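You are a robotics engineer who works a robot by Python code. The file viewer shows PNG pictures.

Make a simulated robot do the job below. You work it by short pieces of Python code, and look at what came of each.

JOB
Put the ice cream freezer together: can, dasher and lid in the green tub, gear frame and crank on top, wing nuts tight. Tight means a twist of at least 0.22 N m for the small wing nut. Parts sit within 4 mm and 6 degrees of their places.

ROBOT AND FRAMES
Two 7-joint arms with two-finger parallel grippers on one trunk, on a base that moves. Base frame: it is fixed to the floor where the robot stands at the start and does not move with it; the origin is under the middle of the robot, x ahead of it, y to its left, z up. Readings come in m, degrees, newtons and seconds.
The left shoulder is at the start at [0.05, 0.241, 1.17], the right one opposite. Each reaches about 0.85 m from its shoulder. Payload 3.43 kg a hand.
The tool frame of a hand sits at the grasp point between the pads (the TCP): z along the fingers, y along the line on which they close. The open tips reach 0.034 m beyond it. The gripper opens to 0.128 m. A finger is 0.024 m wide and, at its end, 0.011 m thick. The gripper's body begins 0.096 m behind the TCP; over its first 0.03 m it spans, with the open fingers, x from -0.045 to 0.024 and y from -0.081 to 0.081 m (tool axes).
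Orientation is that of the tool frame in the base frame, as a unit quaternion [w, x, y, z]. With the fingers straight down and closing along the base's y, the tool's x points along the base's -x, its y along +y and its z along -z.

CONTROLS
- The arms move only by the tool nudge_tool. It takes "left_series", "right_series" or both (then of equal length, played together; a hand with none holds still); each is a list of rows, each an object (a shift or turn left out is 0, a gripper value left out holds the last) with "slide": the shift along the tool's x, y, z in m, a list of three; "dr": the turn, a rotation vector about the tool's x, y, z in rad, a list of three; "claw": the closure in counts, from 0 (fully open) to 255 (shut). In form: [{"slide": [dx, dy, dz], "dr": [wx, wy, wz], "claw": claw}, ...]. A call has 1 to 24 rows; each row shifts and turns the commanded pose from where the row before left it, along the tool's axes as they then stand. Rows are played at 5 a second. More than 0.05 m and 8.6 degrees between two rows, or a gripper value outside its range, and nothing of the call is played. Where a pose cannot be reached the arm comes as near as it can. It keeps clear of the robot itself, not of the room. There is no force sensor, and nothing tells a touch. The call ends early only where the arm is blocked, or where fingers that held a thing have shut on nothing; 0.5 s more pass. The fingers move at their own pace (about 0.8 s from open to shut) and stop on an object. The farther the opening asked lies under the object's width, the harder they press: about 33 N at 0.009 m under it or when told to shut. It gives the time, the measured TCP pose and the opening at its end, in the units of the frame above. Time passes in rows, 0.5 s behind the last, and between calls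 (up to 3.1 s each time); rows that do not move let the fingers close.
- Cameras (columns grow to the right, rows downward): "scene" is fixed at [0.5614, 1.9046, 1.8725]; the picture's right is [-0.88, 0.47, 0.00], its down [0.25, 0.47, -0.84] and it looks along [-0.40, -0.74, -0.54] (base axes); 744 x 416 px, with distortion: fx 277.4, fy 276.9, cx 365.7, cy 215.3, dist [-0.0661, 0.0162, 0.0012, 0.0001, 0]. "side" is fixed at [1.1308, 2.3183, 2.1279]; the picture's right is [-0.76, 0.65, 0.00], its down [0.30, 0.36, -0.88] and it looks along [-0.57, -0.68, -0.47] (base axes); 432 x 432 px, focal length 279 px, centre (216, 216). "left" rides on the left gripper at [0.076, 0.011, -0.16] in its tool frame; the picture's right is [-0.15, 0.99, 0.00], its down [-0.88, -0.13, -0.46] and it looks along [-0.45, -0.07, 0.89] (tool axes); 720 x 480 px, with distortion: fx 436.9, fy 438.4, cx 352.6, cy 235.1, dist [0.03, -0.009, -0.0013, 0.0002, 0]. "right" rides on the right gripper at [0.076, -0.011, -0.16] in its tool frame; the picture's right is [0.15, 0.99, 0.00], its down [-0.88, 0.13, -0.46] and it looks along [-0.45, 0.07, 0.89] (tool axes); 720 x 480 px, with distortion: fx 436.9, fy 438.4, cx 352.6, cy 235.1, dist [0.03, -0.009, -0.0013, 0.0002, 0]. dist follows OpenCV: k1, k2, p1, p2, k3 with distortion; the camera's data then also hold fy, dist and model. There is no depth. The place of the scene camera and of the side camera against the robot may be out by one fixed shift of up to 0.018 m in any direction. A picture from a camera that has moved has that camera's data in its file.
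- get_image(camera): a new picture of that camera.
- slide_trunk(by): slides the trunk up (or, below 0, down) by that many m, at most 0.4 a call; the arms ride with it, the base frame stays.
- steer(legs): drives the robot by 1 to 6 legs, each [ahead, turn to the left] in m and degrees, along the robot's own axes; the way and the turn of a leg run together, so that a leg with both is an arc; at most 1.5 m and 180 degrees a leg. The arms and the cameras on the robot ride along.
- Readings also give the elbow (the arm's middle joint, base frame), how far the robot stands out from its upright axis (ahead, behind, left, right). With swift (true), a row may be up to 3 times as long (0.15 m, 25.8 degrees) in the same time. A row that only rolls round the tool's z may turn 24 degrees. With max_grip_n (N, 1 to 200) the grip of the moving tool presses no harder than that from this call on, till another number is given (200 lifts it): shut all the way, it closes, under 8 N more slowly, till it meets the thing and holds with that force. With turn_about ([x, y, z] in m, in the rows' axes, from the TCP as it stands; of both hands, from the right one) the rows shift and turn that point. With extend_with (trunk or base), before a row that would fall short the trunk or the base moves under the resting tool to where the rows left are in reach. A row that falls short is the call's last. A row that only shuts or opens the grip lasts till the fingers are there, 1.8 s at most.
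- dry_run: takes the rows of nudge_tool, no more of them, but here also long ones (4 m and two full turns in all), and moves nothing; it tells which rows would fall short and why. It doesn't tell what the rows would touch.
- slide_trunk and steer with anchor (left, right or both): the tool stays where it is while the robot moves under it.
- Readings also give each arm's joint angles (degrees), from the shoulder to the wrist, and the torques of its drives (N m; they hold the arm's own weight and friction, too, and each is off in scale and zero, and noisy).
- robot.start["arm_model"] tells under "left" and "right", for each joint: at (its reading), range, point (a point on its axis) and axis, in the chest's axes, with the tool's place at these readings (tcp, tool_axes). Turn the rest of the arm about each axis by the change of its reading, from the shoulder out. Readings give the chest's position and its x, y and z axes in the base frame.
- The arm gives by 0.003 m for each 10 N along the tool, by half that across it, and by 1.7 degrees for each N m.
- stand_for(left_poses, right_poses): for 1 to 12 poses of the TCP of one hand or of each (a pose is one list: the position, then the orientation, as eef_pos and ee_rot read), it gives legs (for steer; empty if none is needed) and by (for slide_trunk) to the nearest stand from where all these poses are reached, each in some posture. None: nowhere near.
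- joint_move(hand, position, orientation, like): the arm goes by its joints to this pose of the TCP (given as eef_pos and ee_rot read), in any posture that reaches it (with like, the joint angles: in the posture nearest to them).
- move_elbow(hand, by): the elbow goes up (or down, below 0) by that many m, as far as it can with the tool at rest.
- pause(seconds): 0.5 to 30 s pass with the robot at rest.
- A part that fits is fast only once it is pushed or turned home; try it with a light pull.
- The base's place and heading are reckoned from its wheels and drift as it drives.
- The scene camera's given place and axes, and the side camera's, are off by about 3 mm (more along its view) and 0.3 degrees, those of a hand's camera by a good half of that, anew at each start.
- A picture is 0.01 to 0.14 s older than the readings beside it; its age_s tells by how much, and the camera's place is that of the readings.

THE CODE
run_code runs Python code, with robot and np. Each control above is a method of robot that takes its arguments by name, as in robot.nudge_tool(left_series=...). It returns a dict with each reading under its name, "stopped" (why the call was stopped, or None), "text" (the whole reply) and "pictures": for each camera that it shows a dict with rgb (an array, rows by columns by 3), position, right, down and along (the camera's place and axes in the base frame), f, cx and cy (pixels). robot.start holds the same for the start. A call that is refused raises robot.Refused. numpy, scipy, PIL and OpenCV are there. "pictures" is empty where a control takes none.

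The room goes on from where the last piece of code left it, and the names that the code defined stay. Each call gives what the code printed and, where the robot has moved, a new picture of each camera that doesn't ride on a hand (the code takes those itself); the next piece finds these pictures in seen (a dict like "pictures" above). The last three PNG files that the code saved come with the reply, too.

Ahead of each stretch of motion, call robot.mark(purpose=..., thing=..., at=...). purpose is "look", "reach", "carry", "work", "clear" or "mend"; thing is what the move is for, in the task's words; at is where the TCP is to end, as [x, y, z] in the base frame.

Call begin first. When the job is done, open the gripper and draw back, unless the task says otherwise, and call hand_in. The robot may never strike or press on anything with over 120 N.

Request:
begin()

```text
The code runs in /workdir/runs/start0.
time: 0.0
left_eef_pos: [0.4299, 0.252, 1.161]
left_ee_rot: [-0.001, -0.001, 1.0, 0.0]
left_gripper_width: 0.1279
left_joint angles: [-35.8, 137.2, 56.6, 94.8, 127.4, -95.0, 42.1]
left_joint torques: [13.7, 3.4, 7.23, -4.46, -0.01, -0.08, 0.03]
left_elbow: [0.1995, 0.4392, 1.3551]
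right_eef_pos: [0.3041, -0.023, 1.1776]
right_ee_rot: [0.0, -0.001, 1.0, 0.0]
right_gripper_width: 0.1282
right_joint angles: [121.3, 16.8, -76.1, 102.2, 125.2, -103.7, 93.6]
right_joint torques: [11.03, 1.81, 4.92, -3.14, -0.03, 0.02, -0.02]
right_elbow: [0.3036, -0.3134, 1.3308]
trunk travel left (down, up): [-0.341, 0.06]
robot x, y, heading: [0.0011, -0.0011, 0.0]
stands out: [0.479, 0.28, 0.513, 0.37]
chest position: [-0.0005, 0.0003, 1.1701]
chest axes: [[1.0, 0.0, 0.0], [0.0, 1.0, 0.0], [0.0, 0.0, 1.0]]
at 0 s; pictures: scene, side
```

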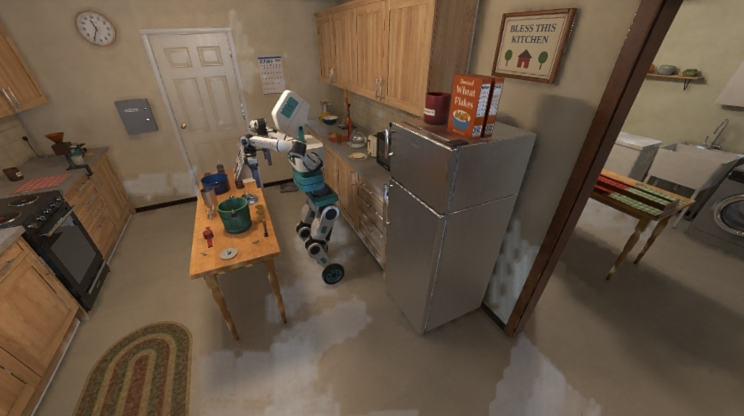

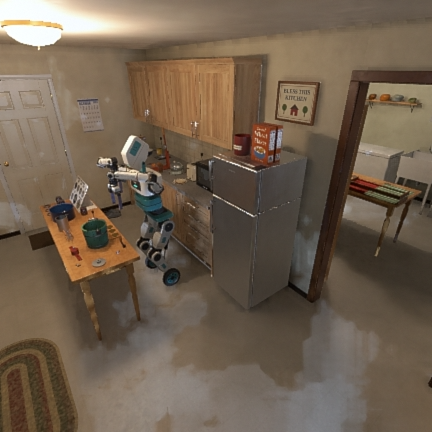

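```python
import numpy as np, cv2
from PIL import Image
print(robot.start.keys())
print(robot.start['arm_model'])
for c in ['left','right']:
    r=robot.get_image(camera=c)
    p=r['pictures'][c]
    print({k:v for k,v in p.items() if k!='rgb'})
    Image.fromarray(p['rgb']).save(c+'0.png')
    globals()['P0'+c]=p
p=robot.start['pictures']['scene']
print({k:v for k,v in p.items() if k!='rgb'})
Image.fromarray(p['rgb']).crop((170,140,310,300)).resize((980,1120),Image.LANCZOS).save('sc.png')
```

```text
dict_keys(['stopped', 'text', 'time', 'left_eef_pos', 'left_ee_rot', 'left_gripper_width', 'left_joint angles', 'left_joint torques', 'left_elbow', 'right_eef_pos', 'right_ee_rot', 'right_gripper_width', 'right_joint angles', 'right_joint torques', 'right_elbow', 'trunk travel left (down, up)', 'robot x, y, heading', 'stands out', 'chest position', 'chest axes', 'pictures', 'arm_model'])
{'left': {'at': [-35.8, 137.24, 56.63, 94.76, 127.37, -95.02, 42.14], 'range': [[-66.0, 170.0], [-23.0, 147.0], [-147.0, 147.0], [2.0, 144.0], [-164.0, 164.0], [-115.0, 115.0], [-172.0, 172.0]], 'point': [[0.05, 0.1767, 0.0], [0.05, 0.2411, 0.0], [0.0899, 0.3043, 0.0554], [0.1987, 0.4394, 0.1873], [0.2795, 0.3878, 0.2079], [0.4304, 0.2517, 0.2259], [0.4304, 0.2517, 0.1709]], 'axis': [[0.0, -1.0, 0.0], [0.811, 0.0, -0.585], [-0.4295, -0.679, -0.5954], [0.4588, 0.4039, -0.7915], [-0.7395, 0.6673, -0.0882], [-0.6699, -0.7424, -0.0003], [-0.0007, 0.0002, 1.0]], 'slides': [False, False, False, False, False, False, False], 'tcp': [0.4306, 0.2516, -0.0101], 'tool_axes': [[-1.0, -0.0013, -0.0007], [-0.0013, 1.0, -0.0002], [0.0007, -0.0002, -1.0]]}, 'right': {'at': [121.35, 16.81, -76.12, 102.23, 125.25, -103.73, 93.61], 'range': [[-66.0, 170.0], [-23.0, 147.0], [-147.0, 147.0], [2.0, 144.0], [-164.0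, 164.0], [-115.0, 115.0], [-172.0, 172.0]], 'point': [[0.05, -0.1768, 0.0], [0.05, -0.2412, 0.0], [0.126, -0.268, 0.0463], [0.3057, -0.3122, 0.1614], [0.3164, -0.2209, 0.1954], [0.304, -0.0231, 0.2439], [0.304, -0.0231, 0.1889]], 'axis': [[0.0, -1.0, 0.0], [0.5202, 0.0, -0.854], [0.8175, -0.2892, 0.498], [-0.5643, -0.2296, 0.793], [-0.0608, 0.9695, 0.2375], [0.998, 0.0625, 0.0005], [0.0005, 0.0001, -1.0]], 'slides': [False, False, False, False, False, False, False], 'tcp': [0.3041, -0.0231, 0.0079], 'tool_axes': [[-1.0, 0.0005, -0.0005], [0.0005, 1.0, 0.0001], [0.0005, 0.0001, -1.0]]}}
{'position': array([0.3539, 0.2625, 1.3184]), 'right': array([0.1455, 0.9893, 0.0012]), 'down': array([ 0.8807, -0.1301,  0.4554]), 'along': array([ 0.4507, -0.0652, -0.8903]), 'f': 436.9, 'cx': 352.6, 'cy': 235.1, 'fy': 438.4, 'dist': array([ 0.03  , -0.009 , -0.0013,  0.0002,  0.    ]), 'model': 'radial', 'age_s': 0.03}
{'position': array([ 0.2284, -0.0338,  1.3381]), 'right': array([-1.474e-01,  9.891e-01, -5.000e-04]), 'down': array([0.8796, 0.1313, 0.4574]), 'along': array([ 0.4525,  0.067 , -0.8893]), 'f': 436.9, 'cx': 352.6, 'cy': 235.1, 'fy': 438.4, 'dist': array([ 0.03  , -0.009 , -0.0013,  0.0002,  0.    ]), 'model': 'radial', 'age_s': 0.019}
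{'position': array([0.5614, 1.9046, 1.8725]), 'right': array([-0.8804,  0.4742,  0.    ]), 'down': array([ 0.2545,  0.4726, -0.8437]), 'along': array([-0.4001, -0.7428, -0.5368]), 'f': 277.4, 'cx': 365.7, 'cy': 215.3, 'fy': 276.9, 'dist': array([-0.0661,  0.0162,  0.0012,  0.0001,  0.    ]), 'model': 'radial', 'age_s': 0.017}
at 0 s; pictures: left0.png, right0.png, sc.png
```

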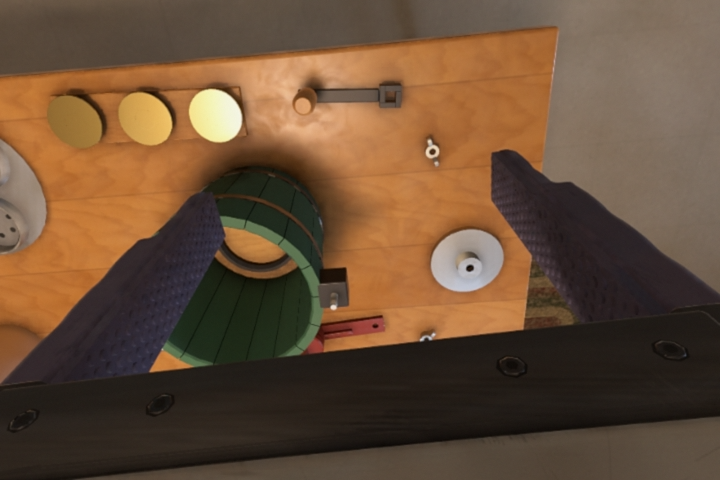

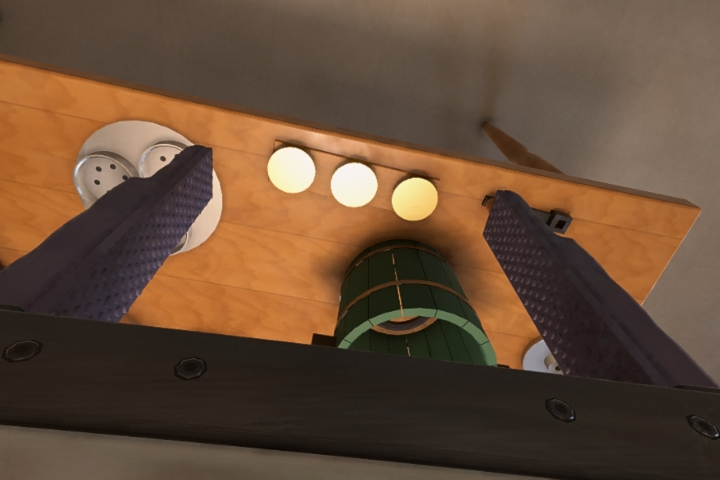

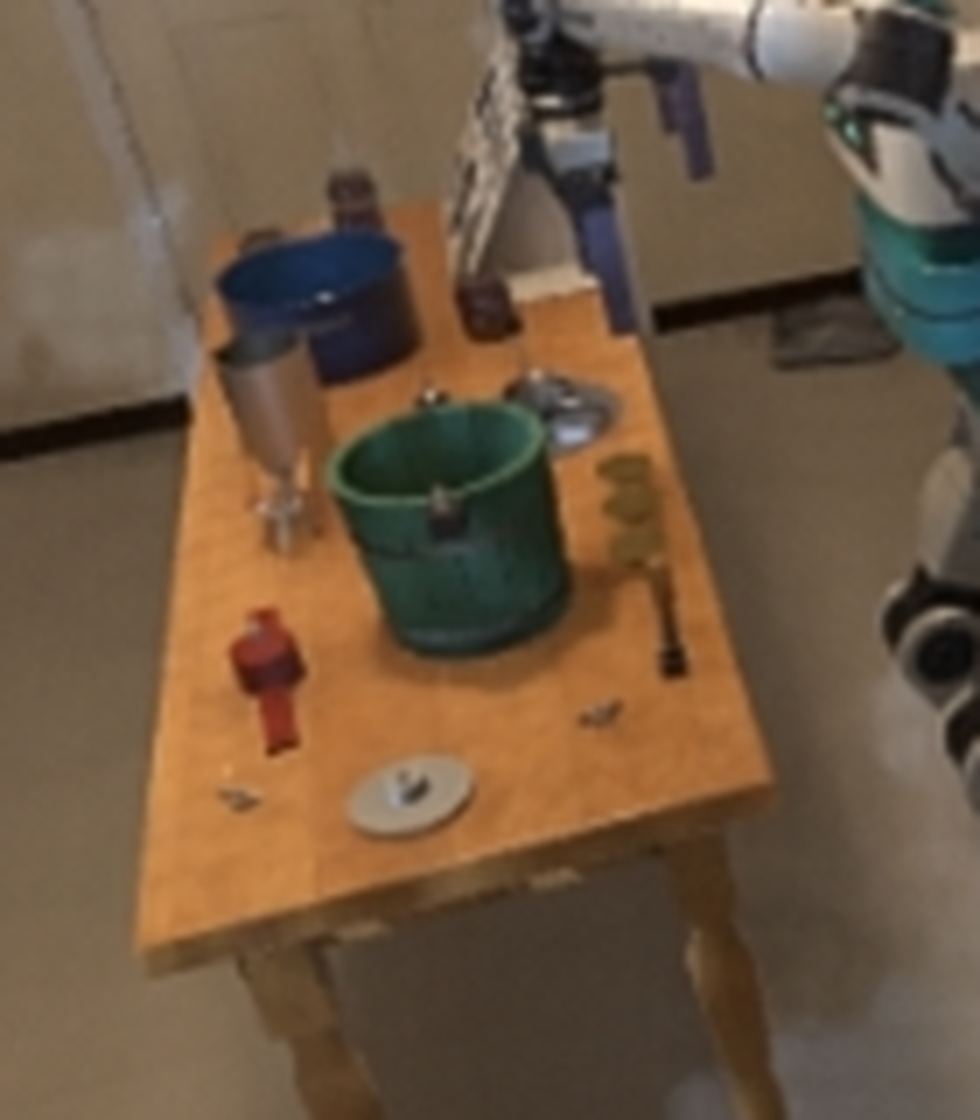

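```python
from scipy.spatial.transform import Rotation as R
def K(p):
    return np.array([[p['f'],0,p['cx']],[0,p.get('fy',p['f']),p['cy']],[0,0,1.]])
def D(p): return np.array(p.get('dist',np.zeros(5)),float)
def RC(p): 
    M=np.stack([p['right'],p['down'],p['along']],1)
    u,s,v=np.linalg.svd(M); return u@v
def ray(p,uv):
    n=cv2.undistortPoints(np.array([[uv]],float),K(p),D(p))[0,0]
    d=RC(p)@np.array([n[0],n[1],1.]); return np.array(p['position'],float),d/np.linalg.norm(d)
def onz(p,uv,z):
    o,d=ray(p,uv); return o+d*(z-o[2])/d[2]
def proj(p,X):
    X=np.atleast_2d(np.array(X,float)); Xc=(X-p['position'])@RC(p)
    return cv2.projectPoints(Xc,np.zeros(3),np.zeros(3),K(p),D(p))[0][:,0]
def tri(*obs):
    A=np.zeros((3,3));b=np.zeros(3)
    for p,uv in obs:
        o,d=ray(p,uv);M=np.eye(3)-np.outer(d,d);A+=M;b+=M@o
    X=np.linalg.solve(A,b)
    return X,[np.round(proj(p,X)[0]-uv,1) for p,uv in obs]
def crop(p,box,name,s=6,grid=10):
    x0,y0,x1,y1=box
    im=cv2.resize(np.ascontiguousarray(p['rgb'][y0:y1,x0:x1]),None,fx=s,fy=s,interpolation=cv2.INTER_CUBIC)
    for x in range((x0//grid+1)*grid,x1,grid):
        X=int((x-x0+0.5)*s); cv2.line(im,(X,0),(X,8),(255,255,0),1); cv2.putText(im,str(x),(X-12,20),0,0.38,(255,255,0),1)
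    for y in range((y0//grid+1)*grid,y1,grid):
        Y=int((y-y0+0.5)*s); cv2.line(im,(0,Y),(8,Y),(255,255,0),1); cv2.putText(im,str(y),(10,Y+4),0,0.38,(255,255,0),1)
    Image.fromarray(im).save(name); return im
S0=robot.start['pictures']['scene']; D0=robot.start['pictures']['side']
crop(D0,(30,170,150,300),'a.png',8)
crop(S0,(180,160,290,285),'b.png',9)
np.set_printoptions(precision=4,suppress=True)
print(tri((P0left,(556,27)),(P0right,(700,208))))
print(tri((P0left,(556,27)),(P0right,(700,208)),(S0,(280.5,251))))
print(tri((P0left,(215,115)),(P0right,(415,199))))
print(tri((P0left,(390,96)),(P0right,(560,223))))
```

```text
(array([0.407 , 0.4898, 0.7619]), [array([ 0., -0.]), array([-0.,  0.])])
(array([0.4038, 0.487 , 0.7668]), [array([-0.6, -2.6]), array([ 1.7, -0.9]), array([-0.7,  0.2])])
(array([0.4414, 0.0839, 0.7862]), [array([-0.1,  0.7]), array([ 0.3, -0.5])])
(array([0.4502, 0.2938, 0.7806]), [array([-0. ,  0.1]), array([ 0.1, -0.1])])
at 0 s; pictures: a.png, b.png
```

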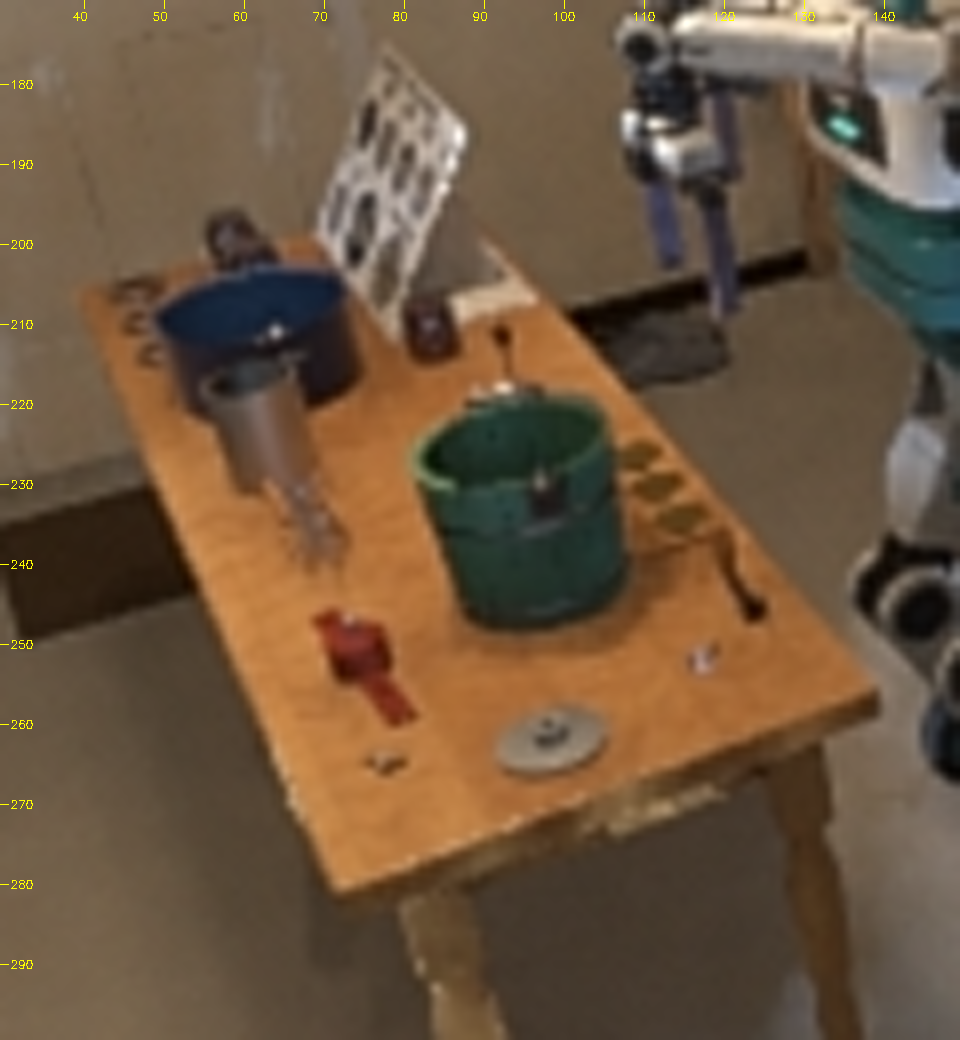

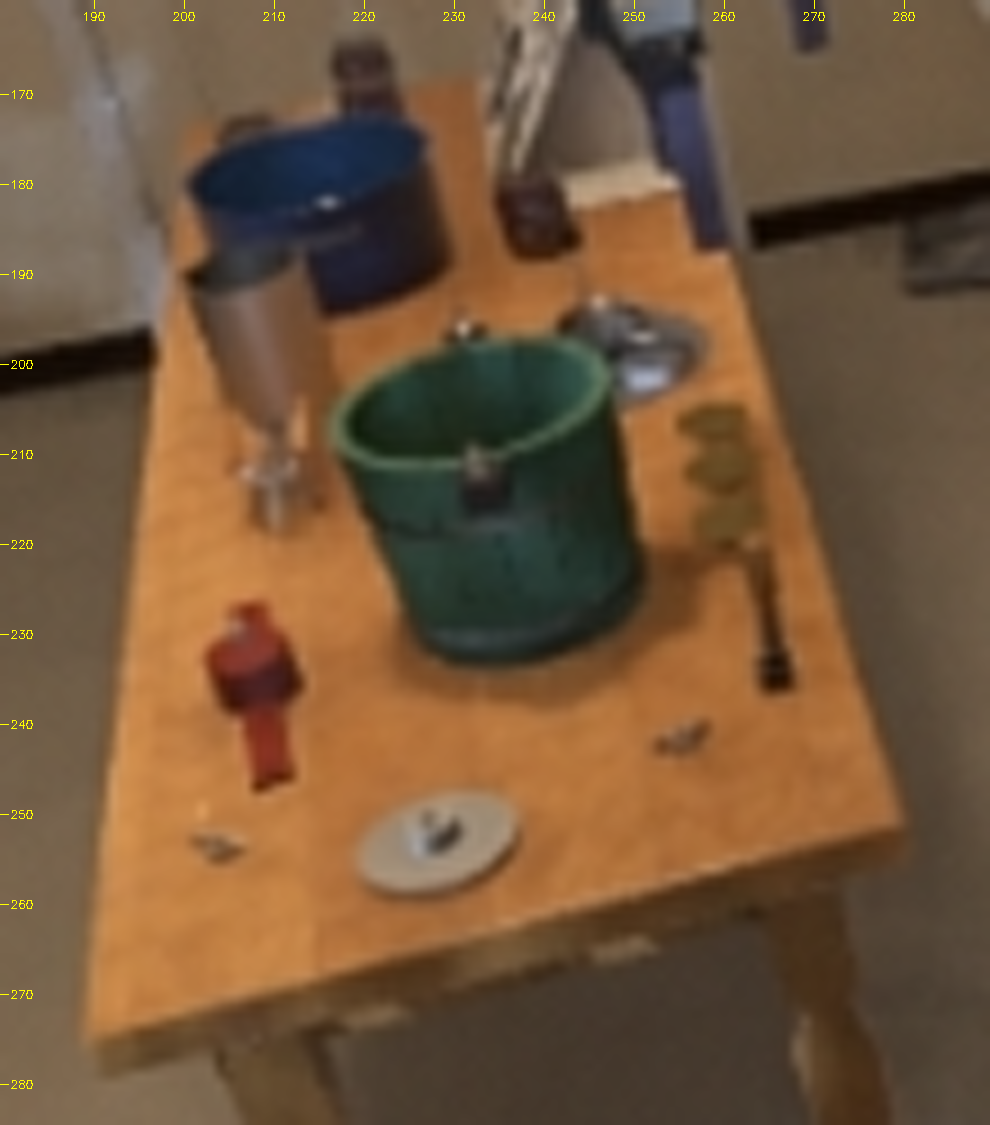

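```python
ZT=0.762
for n,uv,z in [('lid',(228,253),ZT+.01),('nutA',(255,241.5),ZT+.005),('nutB',(203.5,253.5),ZT+.005),('frame end L',(210,246.5),ZT+0.01),('frame end R',(207,227),ZT+.01),('gear top',(207,232),ZT+.05),('dasher near',(210.5,218),ZT+0.02),('dasher far',(211,205),ZT+.02),('can base',(211,206),ZT),('can top',(207,189),ZT+.18),('tub',(232,204),ZT+.19),('corner',(189,275),ZT),('corner',(280,251),ZT),('crank',(265.5,233),ZT+.01),('pot',(214,178),ZT+.13),('card',(245,181),ZT)]:
    print(n,onz(S0,uv,z))
for n,uv,z in [('lid',(467,260),ZT+.01),('nutA',(432,151),ZT+.01),('nutB',(428,338),ZT+.005),('frame end L',(375,324),ZT+0.01),('crank',(390,96),ZT+.018),('crank knob',(304,102),ZT+.05),('stud',(333,304),ZT+.21)]:
    print(n,onz(P0left,uv,z))
print(tri((P0left,(333,305)),(S0,(232,209.5))))
print(tri((S0,(207,189)),(D0,(61,216.5))))
crop(P0left,(140,150,400,380),'a.png',4,20)
crop(P0left,(270,60,530,350),'b.png',4,20)
crop(P0right,(290,170,600,390),'c.png',4,20)
```

```text
lid [0.6953 0.3601 0.772 ]
nutA [0.5244 0.3126 0.767 ]
nutB [0.8352 0.2855 0.767 ]
frame end L [0.7935 0.2362 0.772 ]
frame end R [ 0.8019 -0.0159  0.772 ]
gear top [0.7955 0.1186 0.812 ]
dasher near [ 0.7714 -0.1149  0.782 ]
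dasher far [ 0.7585 -0.3238  0.782 ]
can base [ 0.7629 -0.3469  0.762 ]
can top [ 0.7455 -0.278   0.942 ]
tub [0.5985 0.0793 0.952 ]
corner [0.9189 0.4478 0.762 ]
corner [0.4013 0.4799 0.762 ]
crank [0.4442 0.2564 0.772 ]
pot [ 0.6929 -0.5973  0.892 ]
card [ 0.4486 -0.7037  0.762 ]
lid [0.6946 0.3801 0.772 ]
nutA [0.5265 0.3402 0.772 ]
nutB [0.8341 0.3151 0.767 ]
frame end L [0.7899 0.2345 0.772 ]
crank [0.4502 0.2939 0.78  ]
crank knob [0.4368 0.1957 0.812 ]
stud [0.6004 0.2075 0.972 ]
(array([0.6025, 0.2067, 0.9761]), [array([-0.6,  3.5]), array([0.5, 0.2])])
(array([ 0.752 , -0.3588,  0.9092]), [array([-0. , -0.2]), array([0. , 0.2])])
at 0 s; pictures: a.png, b.png, c.png
```

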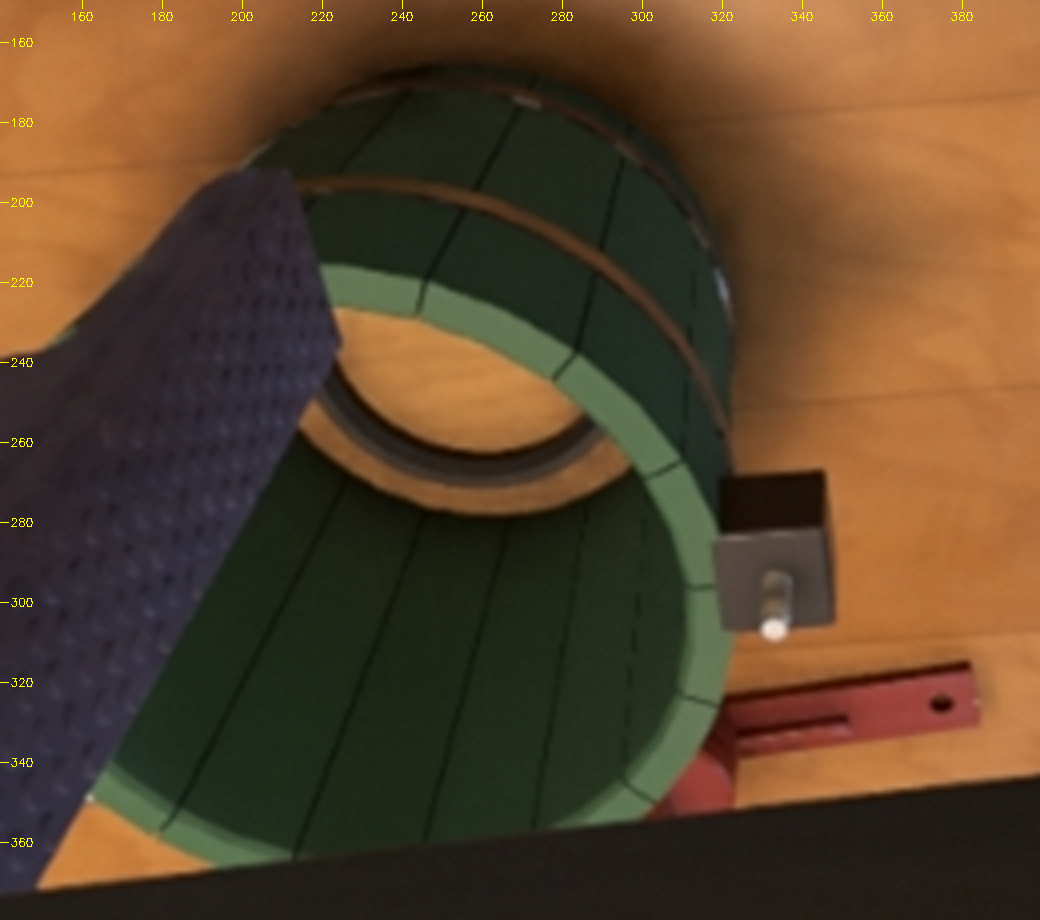

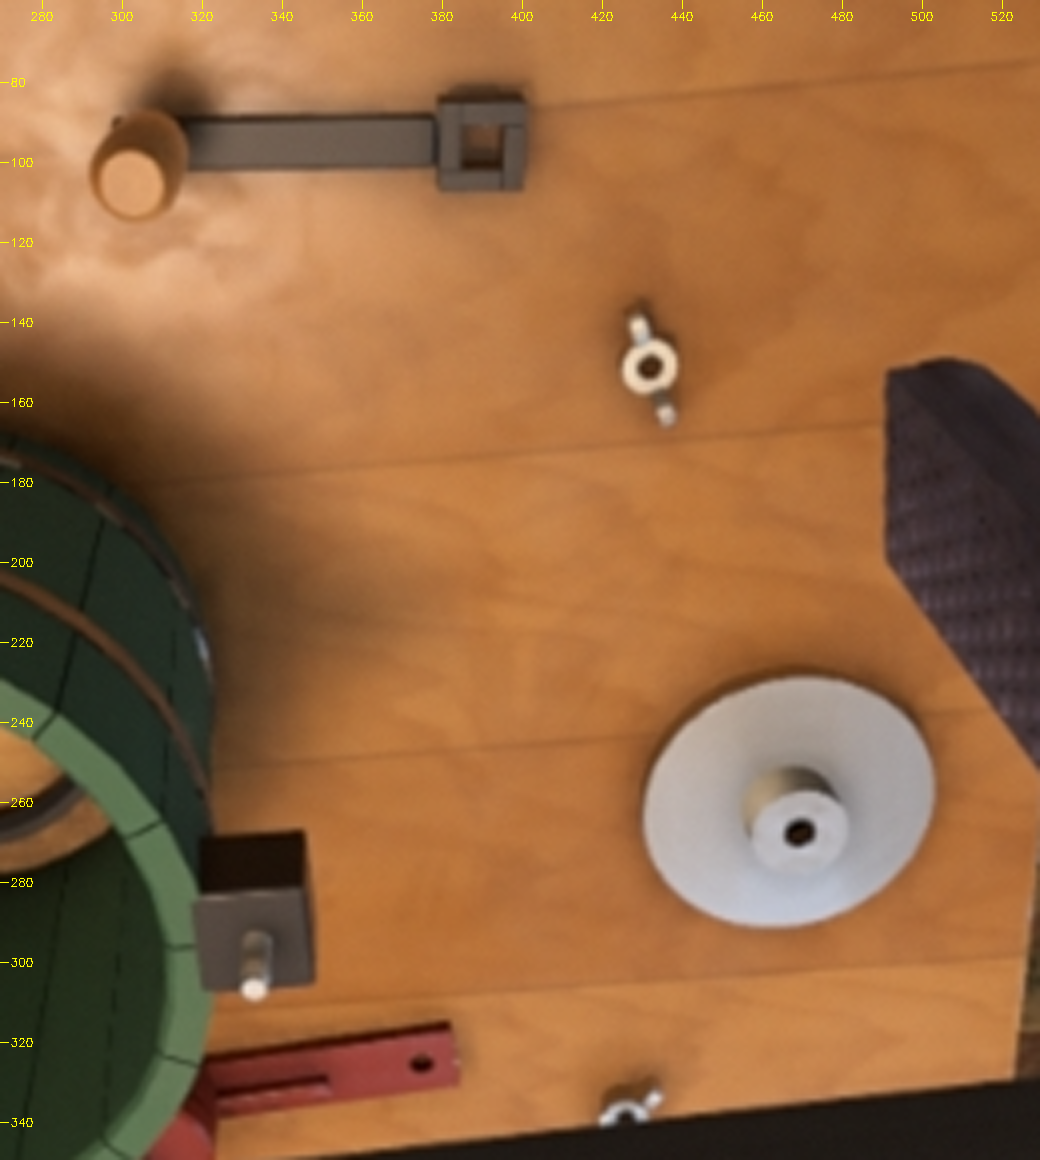

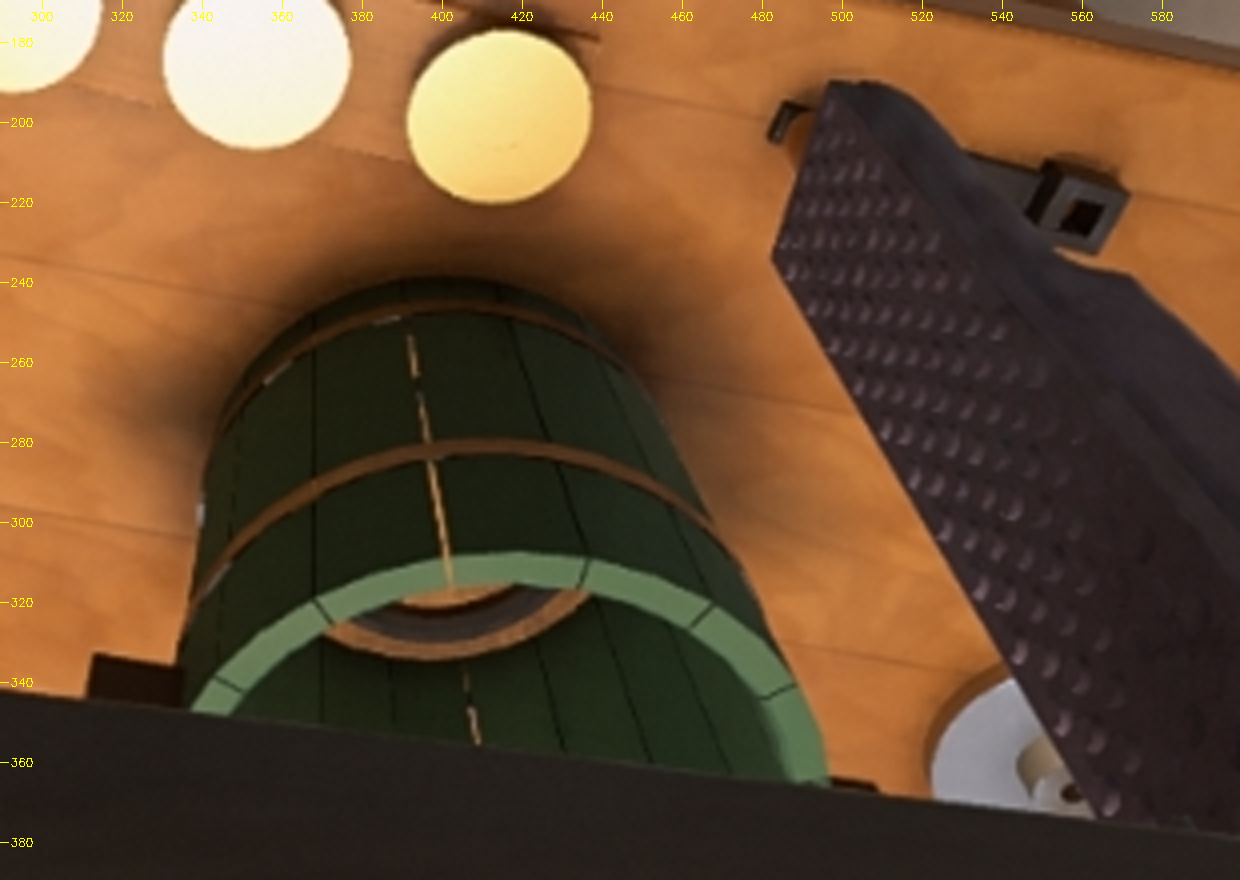

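```python
crop(S0,(230,80,370,300),'a.png',5,10)
crop(D0,(80,125,200,300),'b.png',6,10)
QD=[0,0,1,0]
L=[[0.835,0.315,0.80]+QD,[0.695,0.38,0.81]+QD,[0.5265,0.34,0.80]+QD,[0.45,0.29,0.80]+QD,[0.6,0.207,0.98]+QD,[0.6,0.088,1.05]+QD,[0.79,0.12,0.82]+QD]
Rr=[[0.76,-0.31,0.90]+QD,[0.77,-0.13,0.93]+QD,[0.6,0.088,1.15]+QD,[0.6,0.088,0.92]+QD,[0.76,-0.31,1.12]+QD]
print(robot.stand_for(left_poses=L,right_poses=Rr[:5]+Rr[:2])['text'])
print(robot.stand_for(left_poses=L)['text'])
print(robot.stand_for(right_poses=Rr)['text'])
```

```text
legs: [[0.225, 0.0]]
by: 0.0
legs: [[0.0, -26.6], [0.1677, 0.0], [0.0, -3.4]]
by: -0.1
legs: [[0.15, 0.0], [0.0, 30.0]]
by: 0.0
at 0 s; pictures: scene, side, a.png, b.png
```

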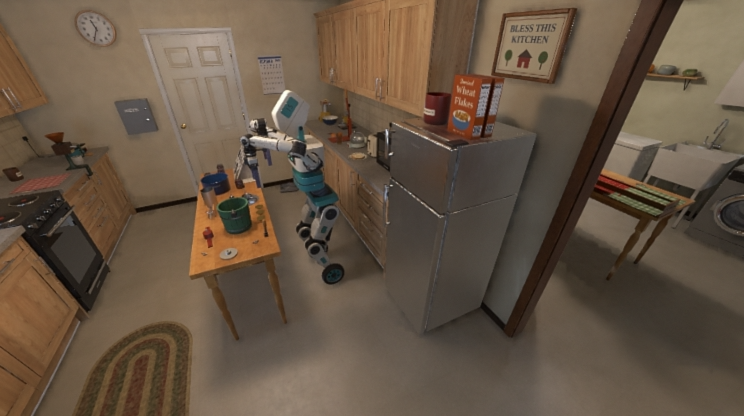

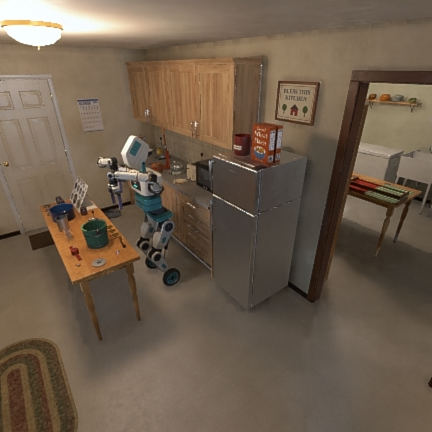

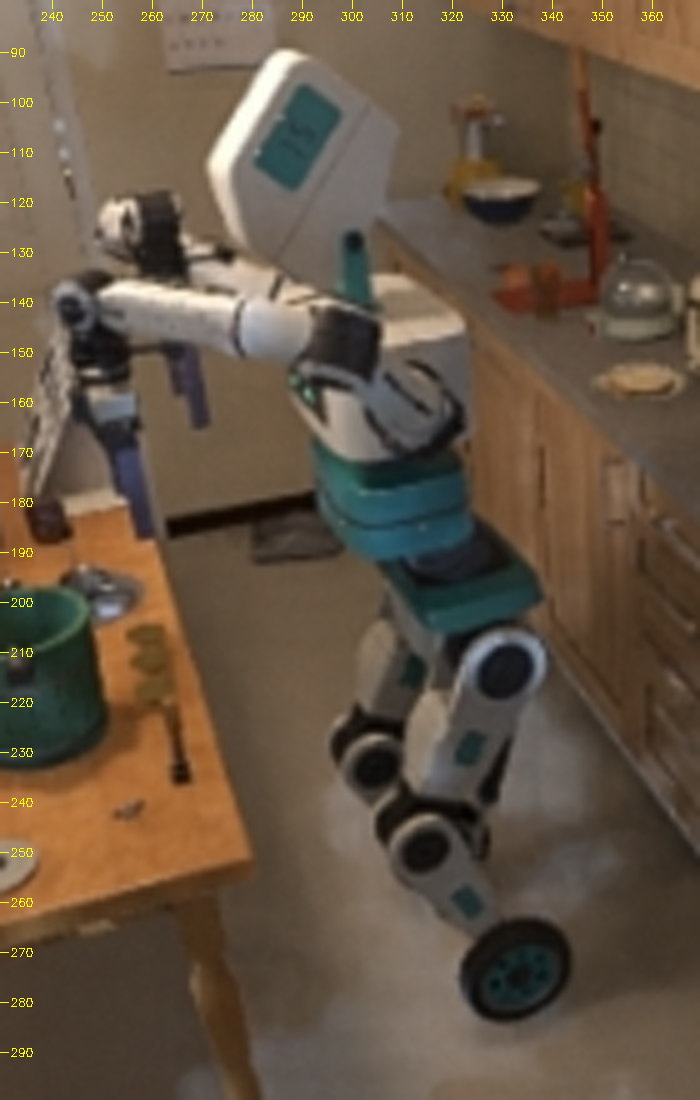

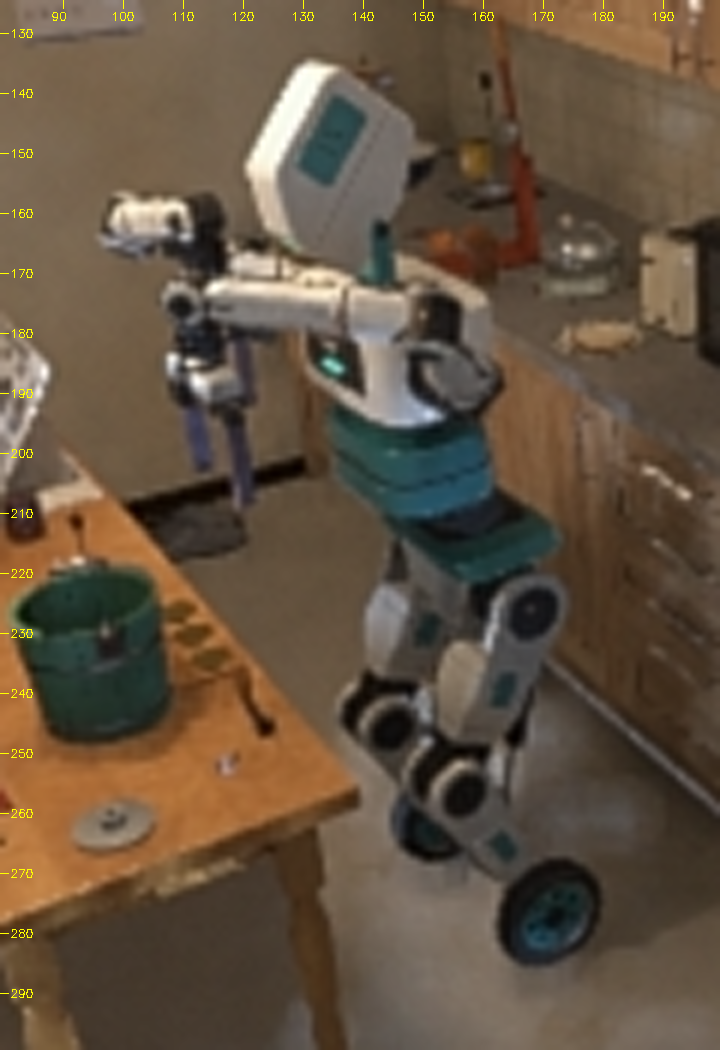

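```python
print('knee',tri((S0,(314.3,248.5)),(D0,(156.5,256))))
print('hip',tri((S0,(330.5,213.5)),(D0,(168.3,226))))
print('wheel',tri((S0,(333,274.5)),(D0,(172,277.5))))
print('chest light',tri((S0,(291,158)),(D0,(135.3,185))))
def ony(p,uv,y):
    o,d=ray(p,uv); return o+d*(y-o[1])/d[1]
for y in [-0.1,-0.05,0,0.1]:
    print(y,ony(S0,(292.5,181),y),ony(D0,(134.5,203),y),ony(S0,(304,191),y),ony(S0,(314,205),y))
AM=robot.start['arm_model']
def fk(h,q,allp=False):
    m=AM[h]; T=np.eye(4); pts=[]
    for i in range(7):
        a=np.array(m['axis'][i]);a/=np.linalg.norm(a);p=np.array(m['point'][i])
        pts.append(T[:3,:3]@p+T[:3,3])
        Ri=R.from_rotvec(a*np.radians(q[i]-m['at'][i])).as_matrix()
        Ti=np.eye(4);Ti[:3,:3]=Ri;Ti[:3,3]=p-Ri@p;T=T@Ti
    P=T[:3,:3]@np.array(m['tcp'])+T[:3,3]; M=T[:3,:3]@np.array(m['tool_axes']).T
    return (P,M,pts) if allp else (P,M)
for h in AM:
    pts=np.array(AM[h]['point']); print(np.linalg.norm(pts[3]-pts[1]),np.linalg.norm(pts[5]-pts[3]))
```

```text
knee (array([0.1016, 0.1721, 0.4482]), [array([-0.2, -0.3]), array([0.2, 0.3])])
hip (array([-0.0559,  0.1853,  0.744 ]), [array([-0.2, -0.5]), array([0.2, 0.4])])
wheel (array([-0.0221,  0.2198,  0.1375]), [array([0.1, 0.1]), array([-0.1, -0.1])])
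chest light (array([ 0.1354, -0.0221,  1.1619]), [array([-0. , -0.8]), array([0.1, 0.6])])
-0.1 [ 0.1332 -0.1     0.9399] [ 0.1368 -0.1     0.9552] [ 0.0528 -0.1     0.8315] [-0.0173 -0.1     0.6795]
-0.05 [ 0.1439 -0.05    0.9631] [ 0.1573 -0.05    0.9795] [ 0.0654 -0.05    0.8574] [-0.0028 -0.05    0.7093]
0 [0.1546 0.     0.9864] [0.1779 0.     1.0037] [0.0781 0.     0.8834] [0.0116 0.     0.739 ]
0.1 [0.176  0.1    1.0329] [0.219  0.1    1.0522] [0.1035 0.1    0.9353] [0.0405 0.1    0.7985]
0.3106700339588612 0.30067613806220145
0.31060175466342754 0.3006458880477163
at 0 s; pictures: none, as the robot has not moved
```

```python
robot.mark(purpose='reach',thing='can',at=[0.76,-0.31,0.92])
r=robot.steer(legs=[[0.225,0]])
print(r['text'])
LAST=r
def pic(c,name=None):
    global LAST
    r=robot.get_image(camera=c); p=r['pictures'][c]; p['r']={k:v for k,v in r.items() if k!='pictures'}
    if name: Image.fromarray(p['rgb']).save(name)
    return p
L1=pic('left','a.png');R1=pic('right','b.png')
print(R1['r'])
```

```text
time: 2.0
left_eef_pos: [0.654, 0.2493, 1.1602]
left_ee_rot: [0.0, 0.002, 1.0, 0.0]
left_gripper_width: 0.1279
left_joint angles: [-35.8, 137.2, 56.6, 94.8, 127.4, -95.0, 42.1]
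left_joint torques: [13.61, 3.42, 7.44, -4.64, 0.01, -0.08, 0.01]
left_elbow: [0.4261, 0.4386, 1.3595]
right_eef_pos: [0.5264, -0.0245, 1.1785]
right_ee_rot: [0.0, 0.003, 1.0, -0.001]
right_gripper_width: 0.1282
right_joint angles: [121.3, 16.8, -76.1, 102.2, 125.2, -103.7, 93.6]
right_joint torques: [11.37, 1.53, 4.99, -3.12, -0.02, 0.03, -0.05]
right_elbow: [0.5244, -0.3151, 1.3329]
trunk travel left (down, up): [-0.341, 0.06]
robot x, y, heading: [0.2239, 0.0004, -0.5]
stands out: [0.479, 0.28, 0.513, 0.369]
chest position: [0.2232, -0.0007, 1.1703]
chest axes: [[1.0, -0.005, -0.0004], [0.005, 1.0, 0.0], [0.0004, 0.0, 1.0]]
{'stopped': None, 'text': 'taken', 'taken': ''}
at 2 s; pictures: scene, side, a.png, b.png
```

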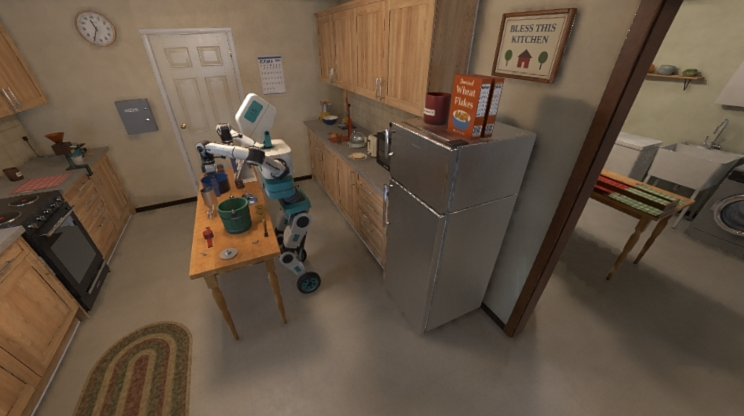

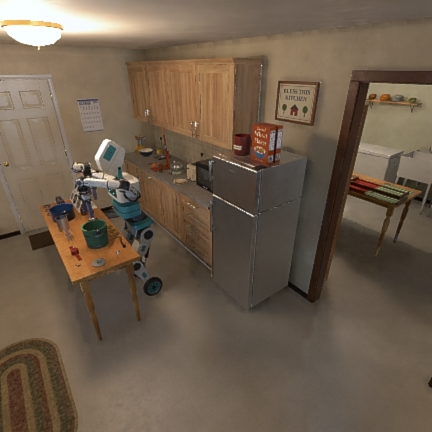

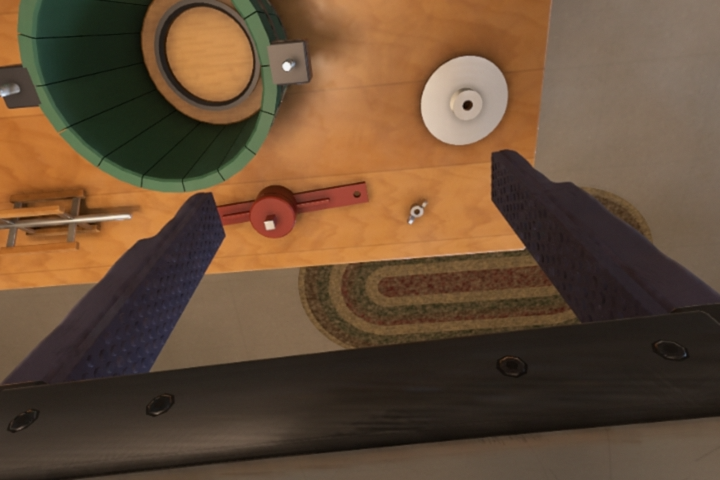

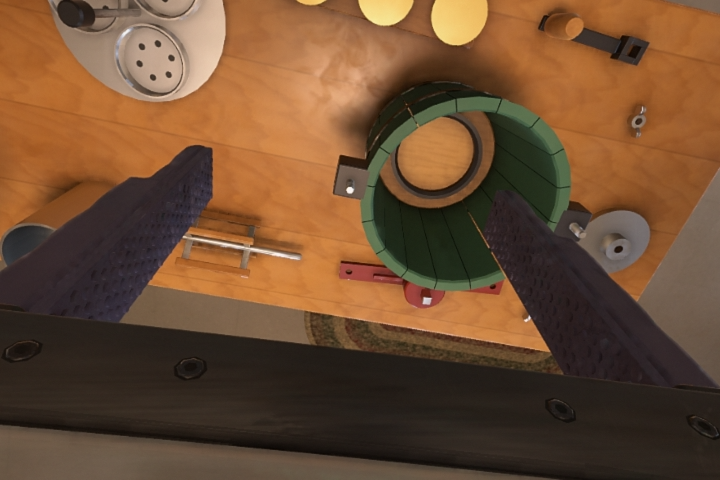

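```python
crop(L1,(0,160,160,280),'a.png',8,10)
crop(R1,(160,190,320,300),'b.png',8,10)
crop(R1,(320,80,660,330),'c.png',4,20)
```

```text
at 2 s; pictures: a.png, b.png, c.png
```

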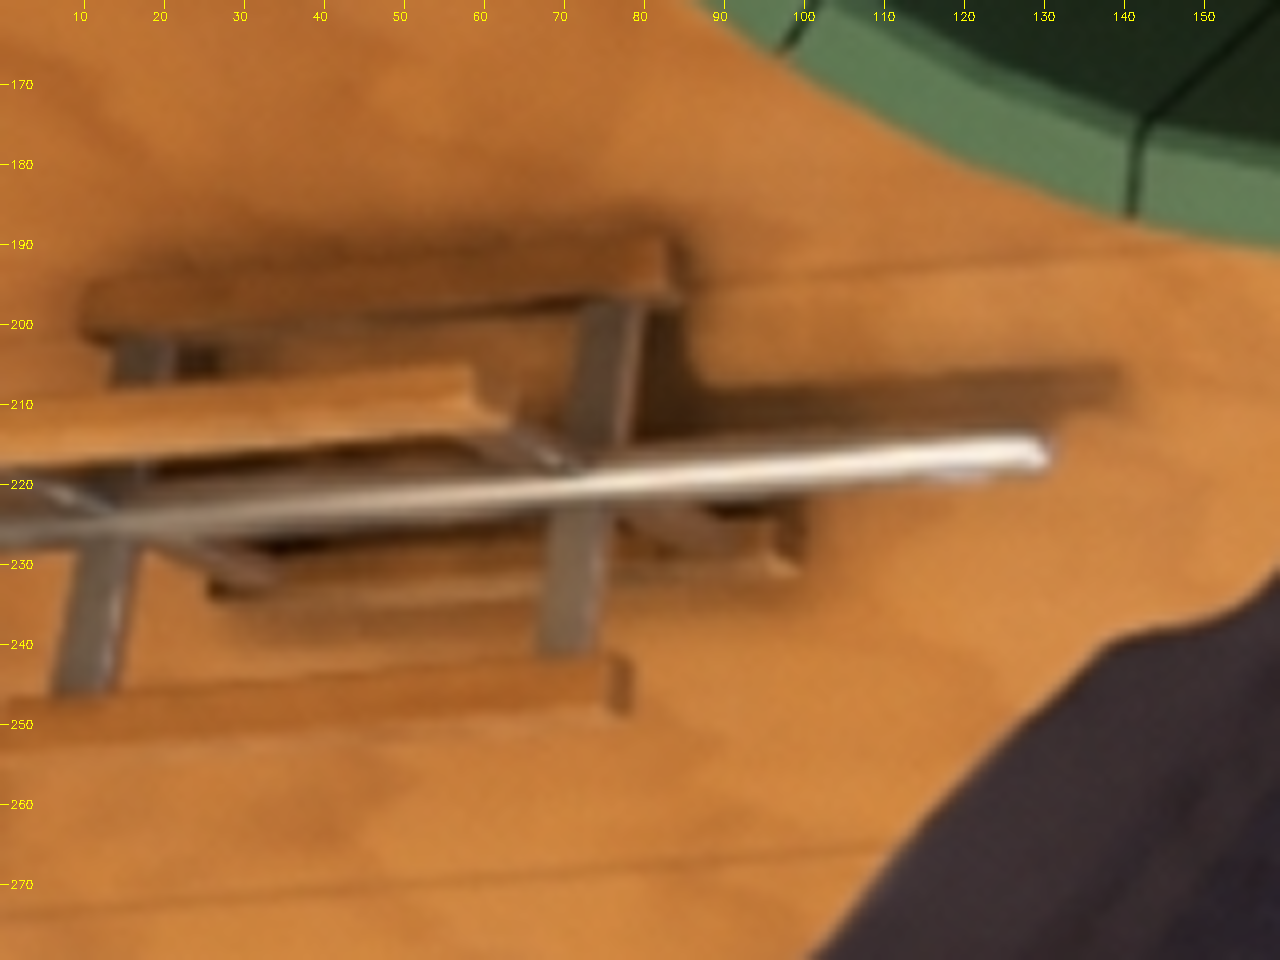

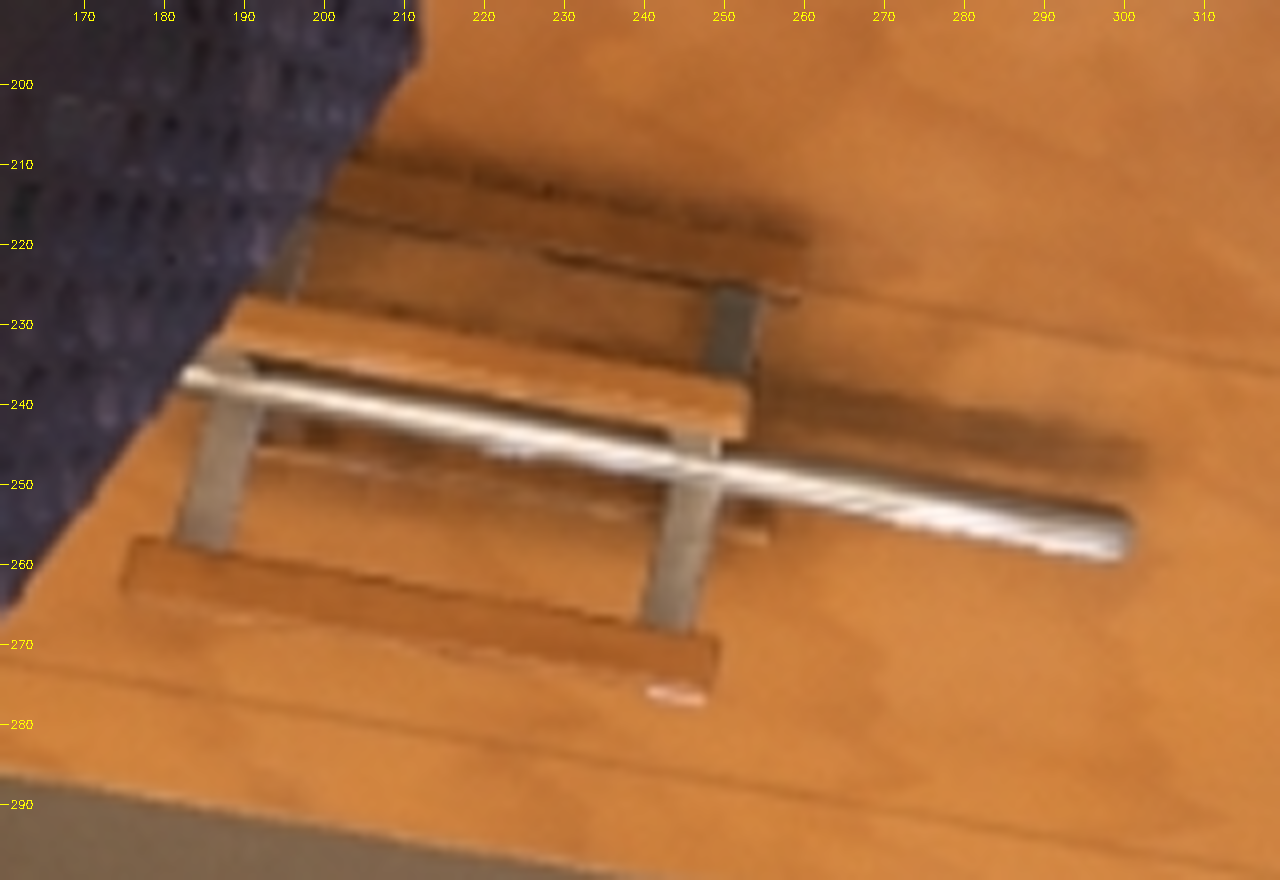

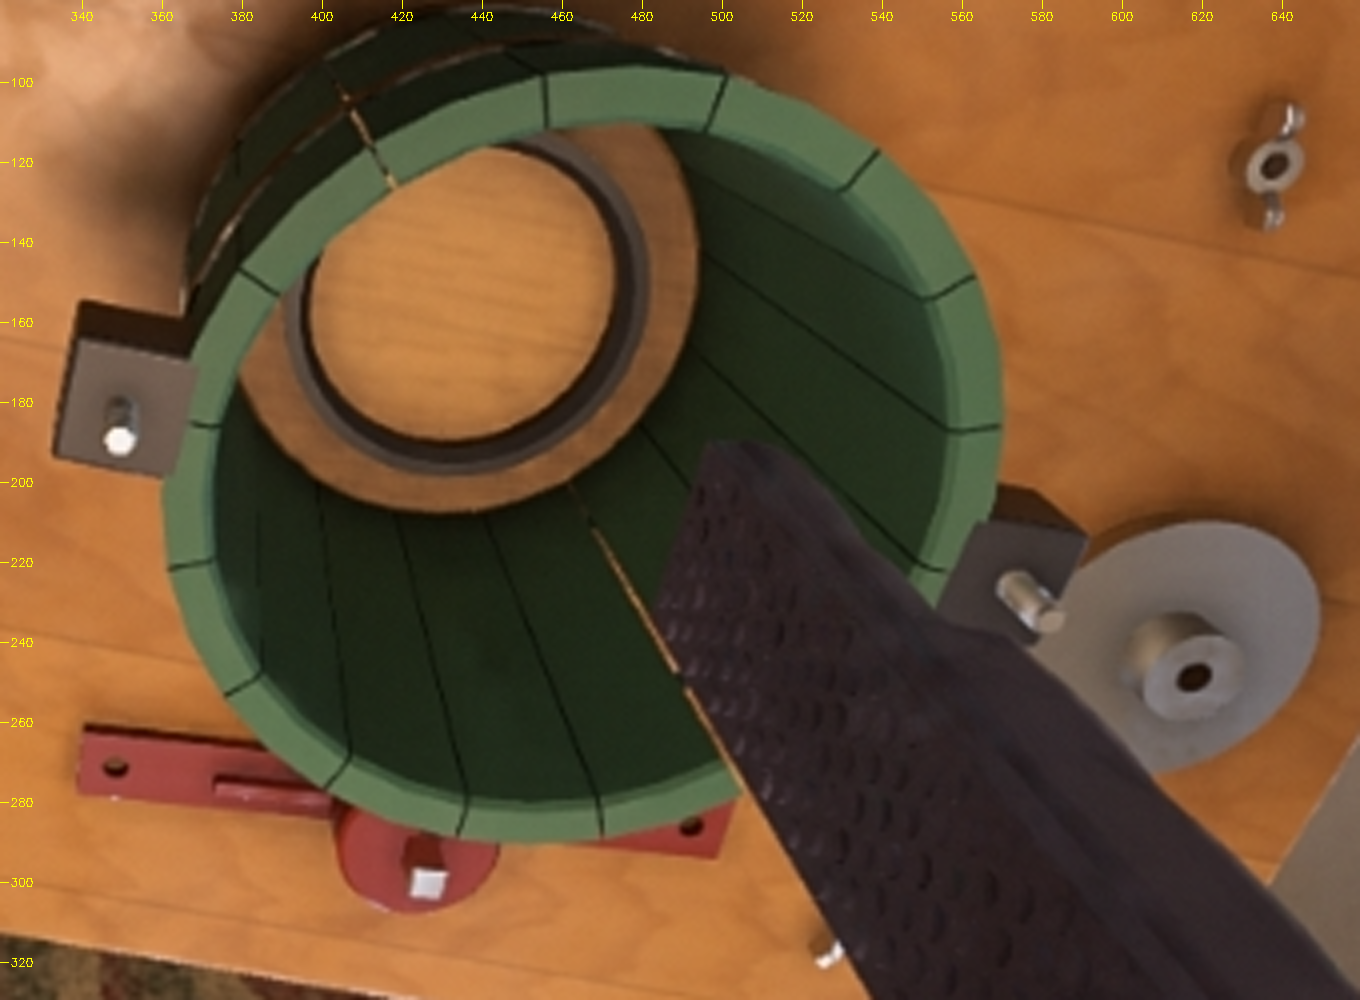

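```python
crop(L1,(200,160,450,260),'a.png',6,10)
crop(L1,(0,0,330,210),'b.png',4,20)
crop(R1,(0,160,160,290),'c.png',6,10)
```

```text
at 2 s; pictures: a.png, b.png, c.png
```

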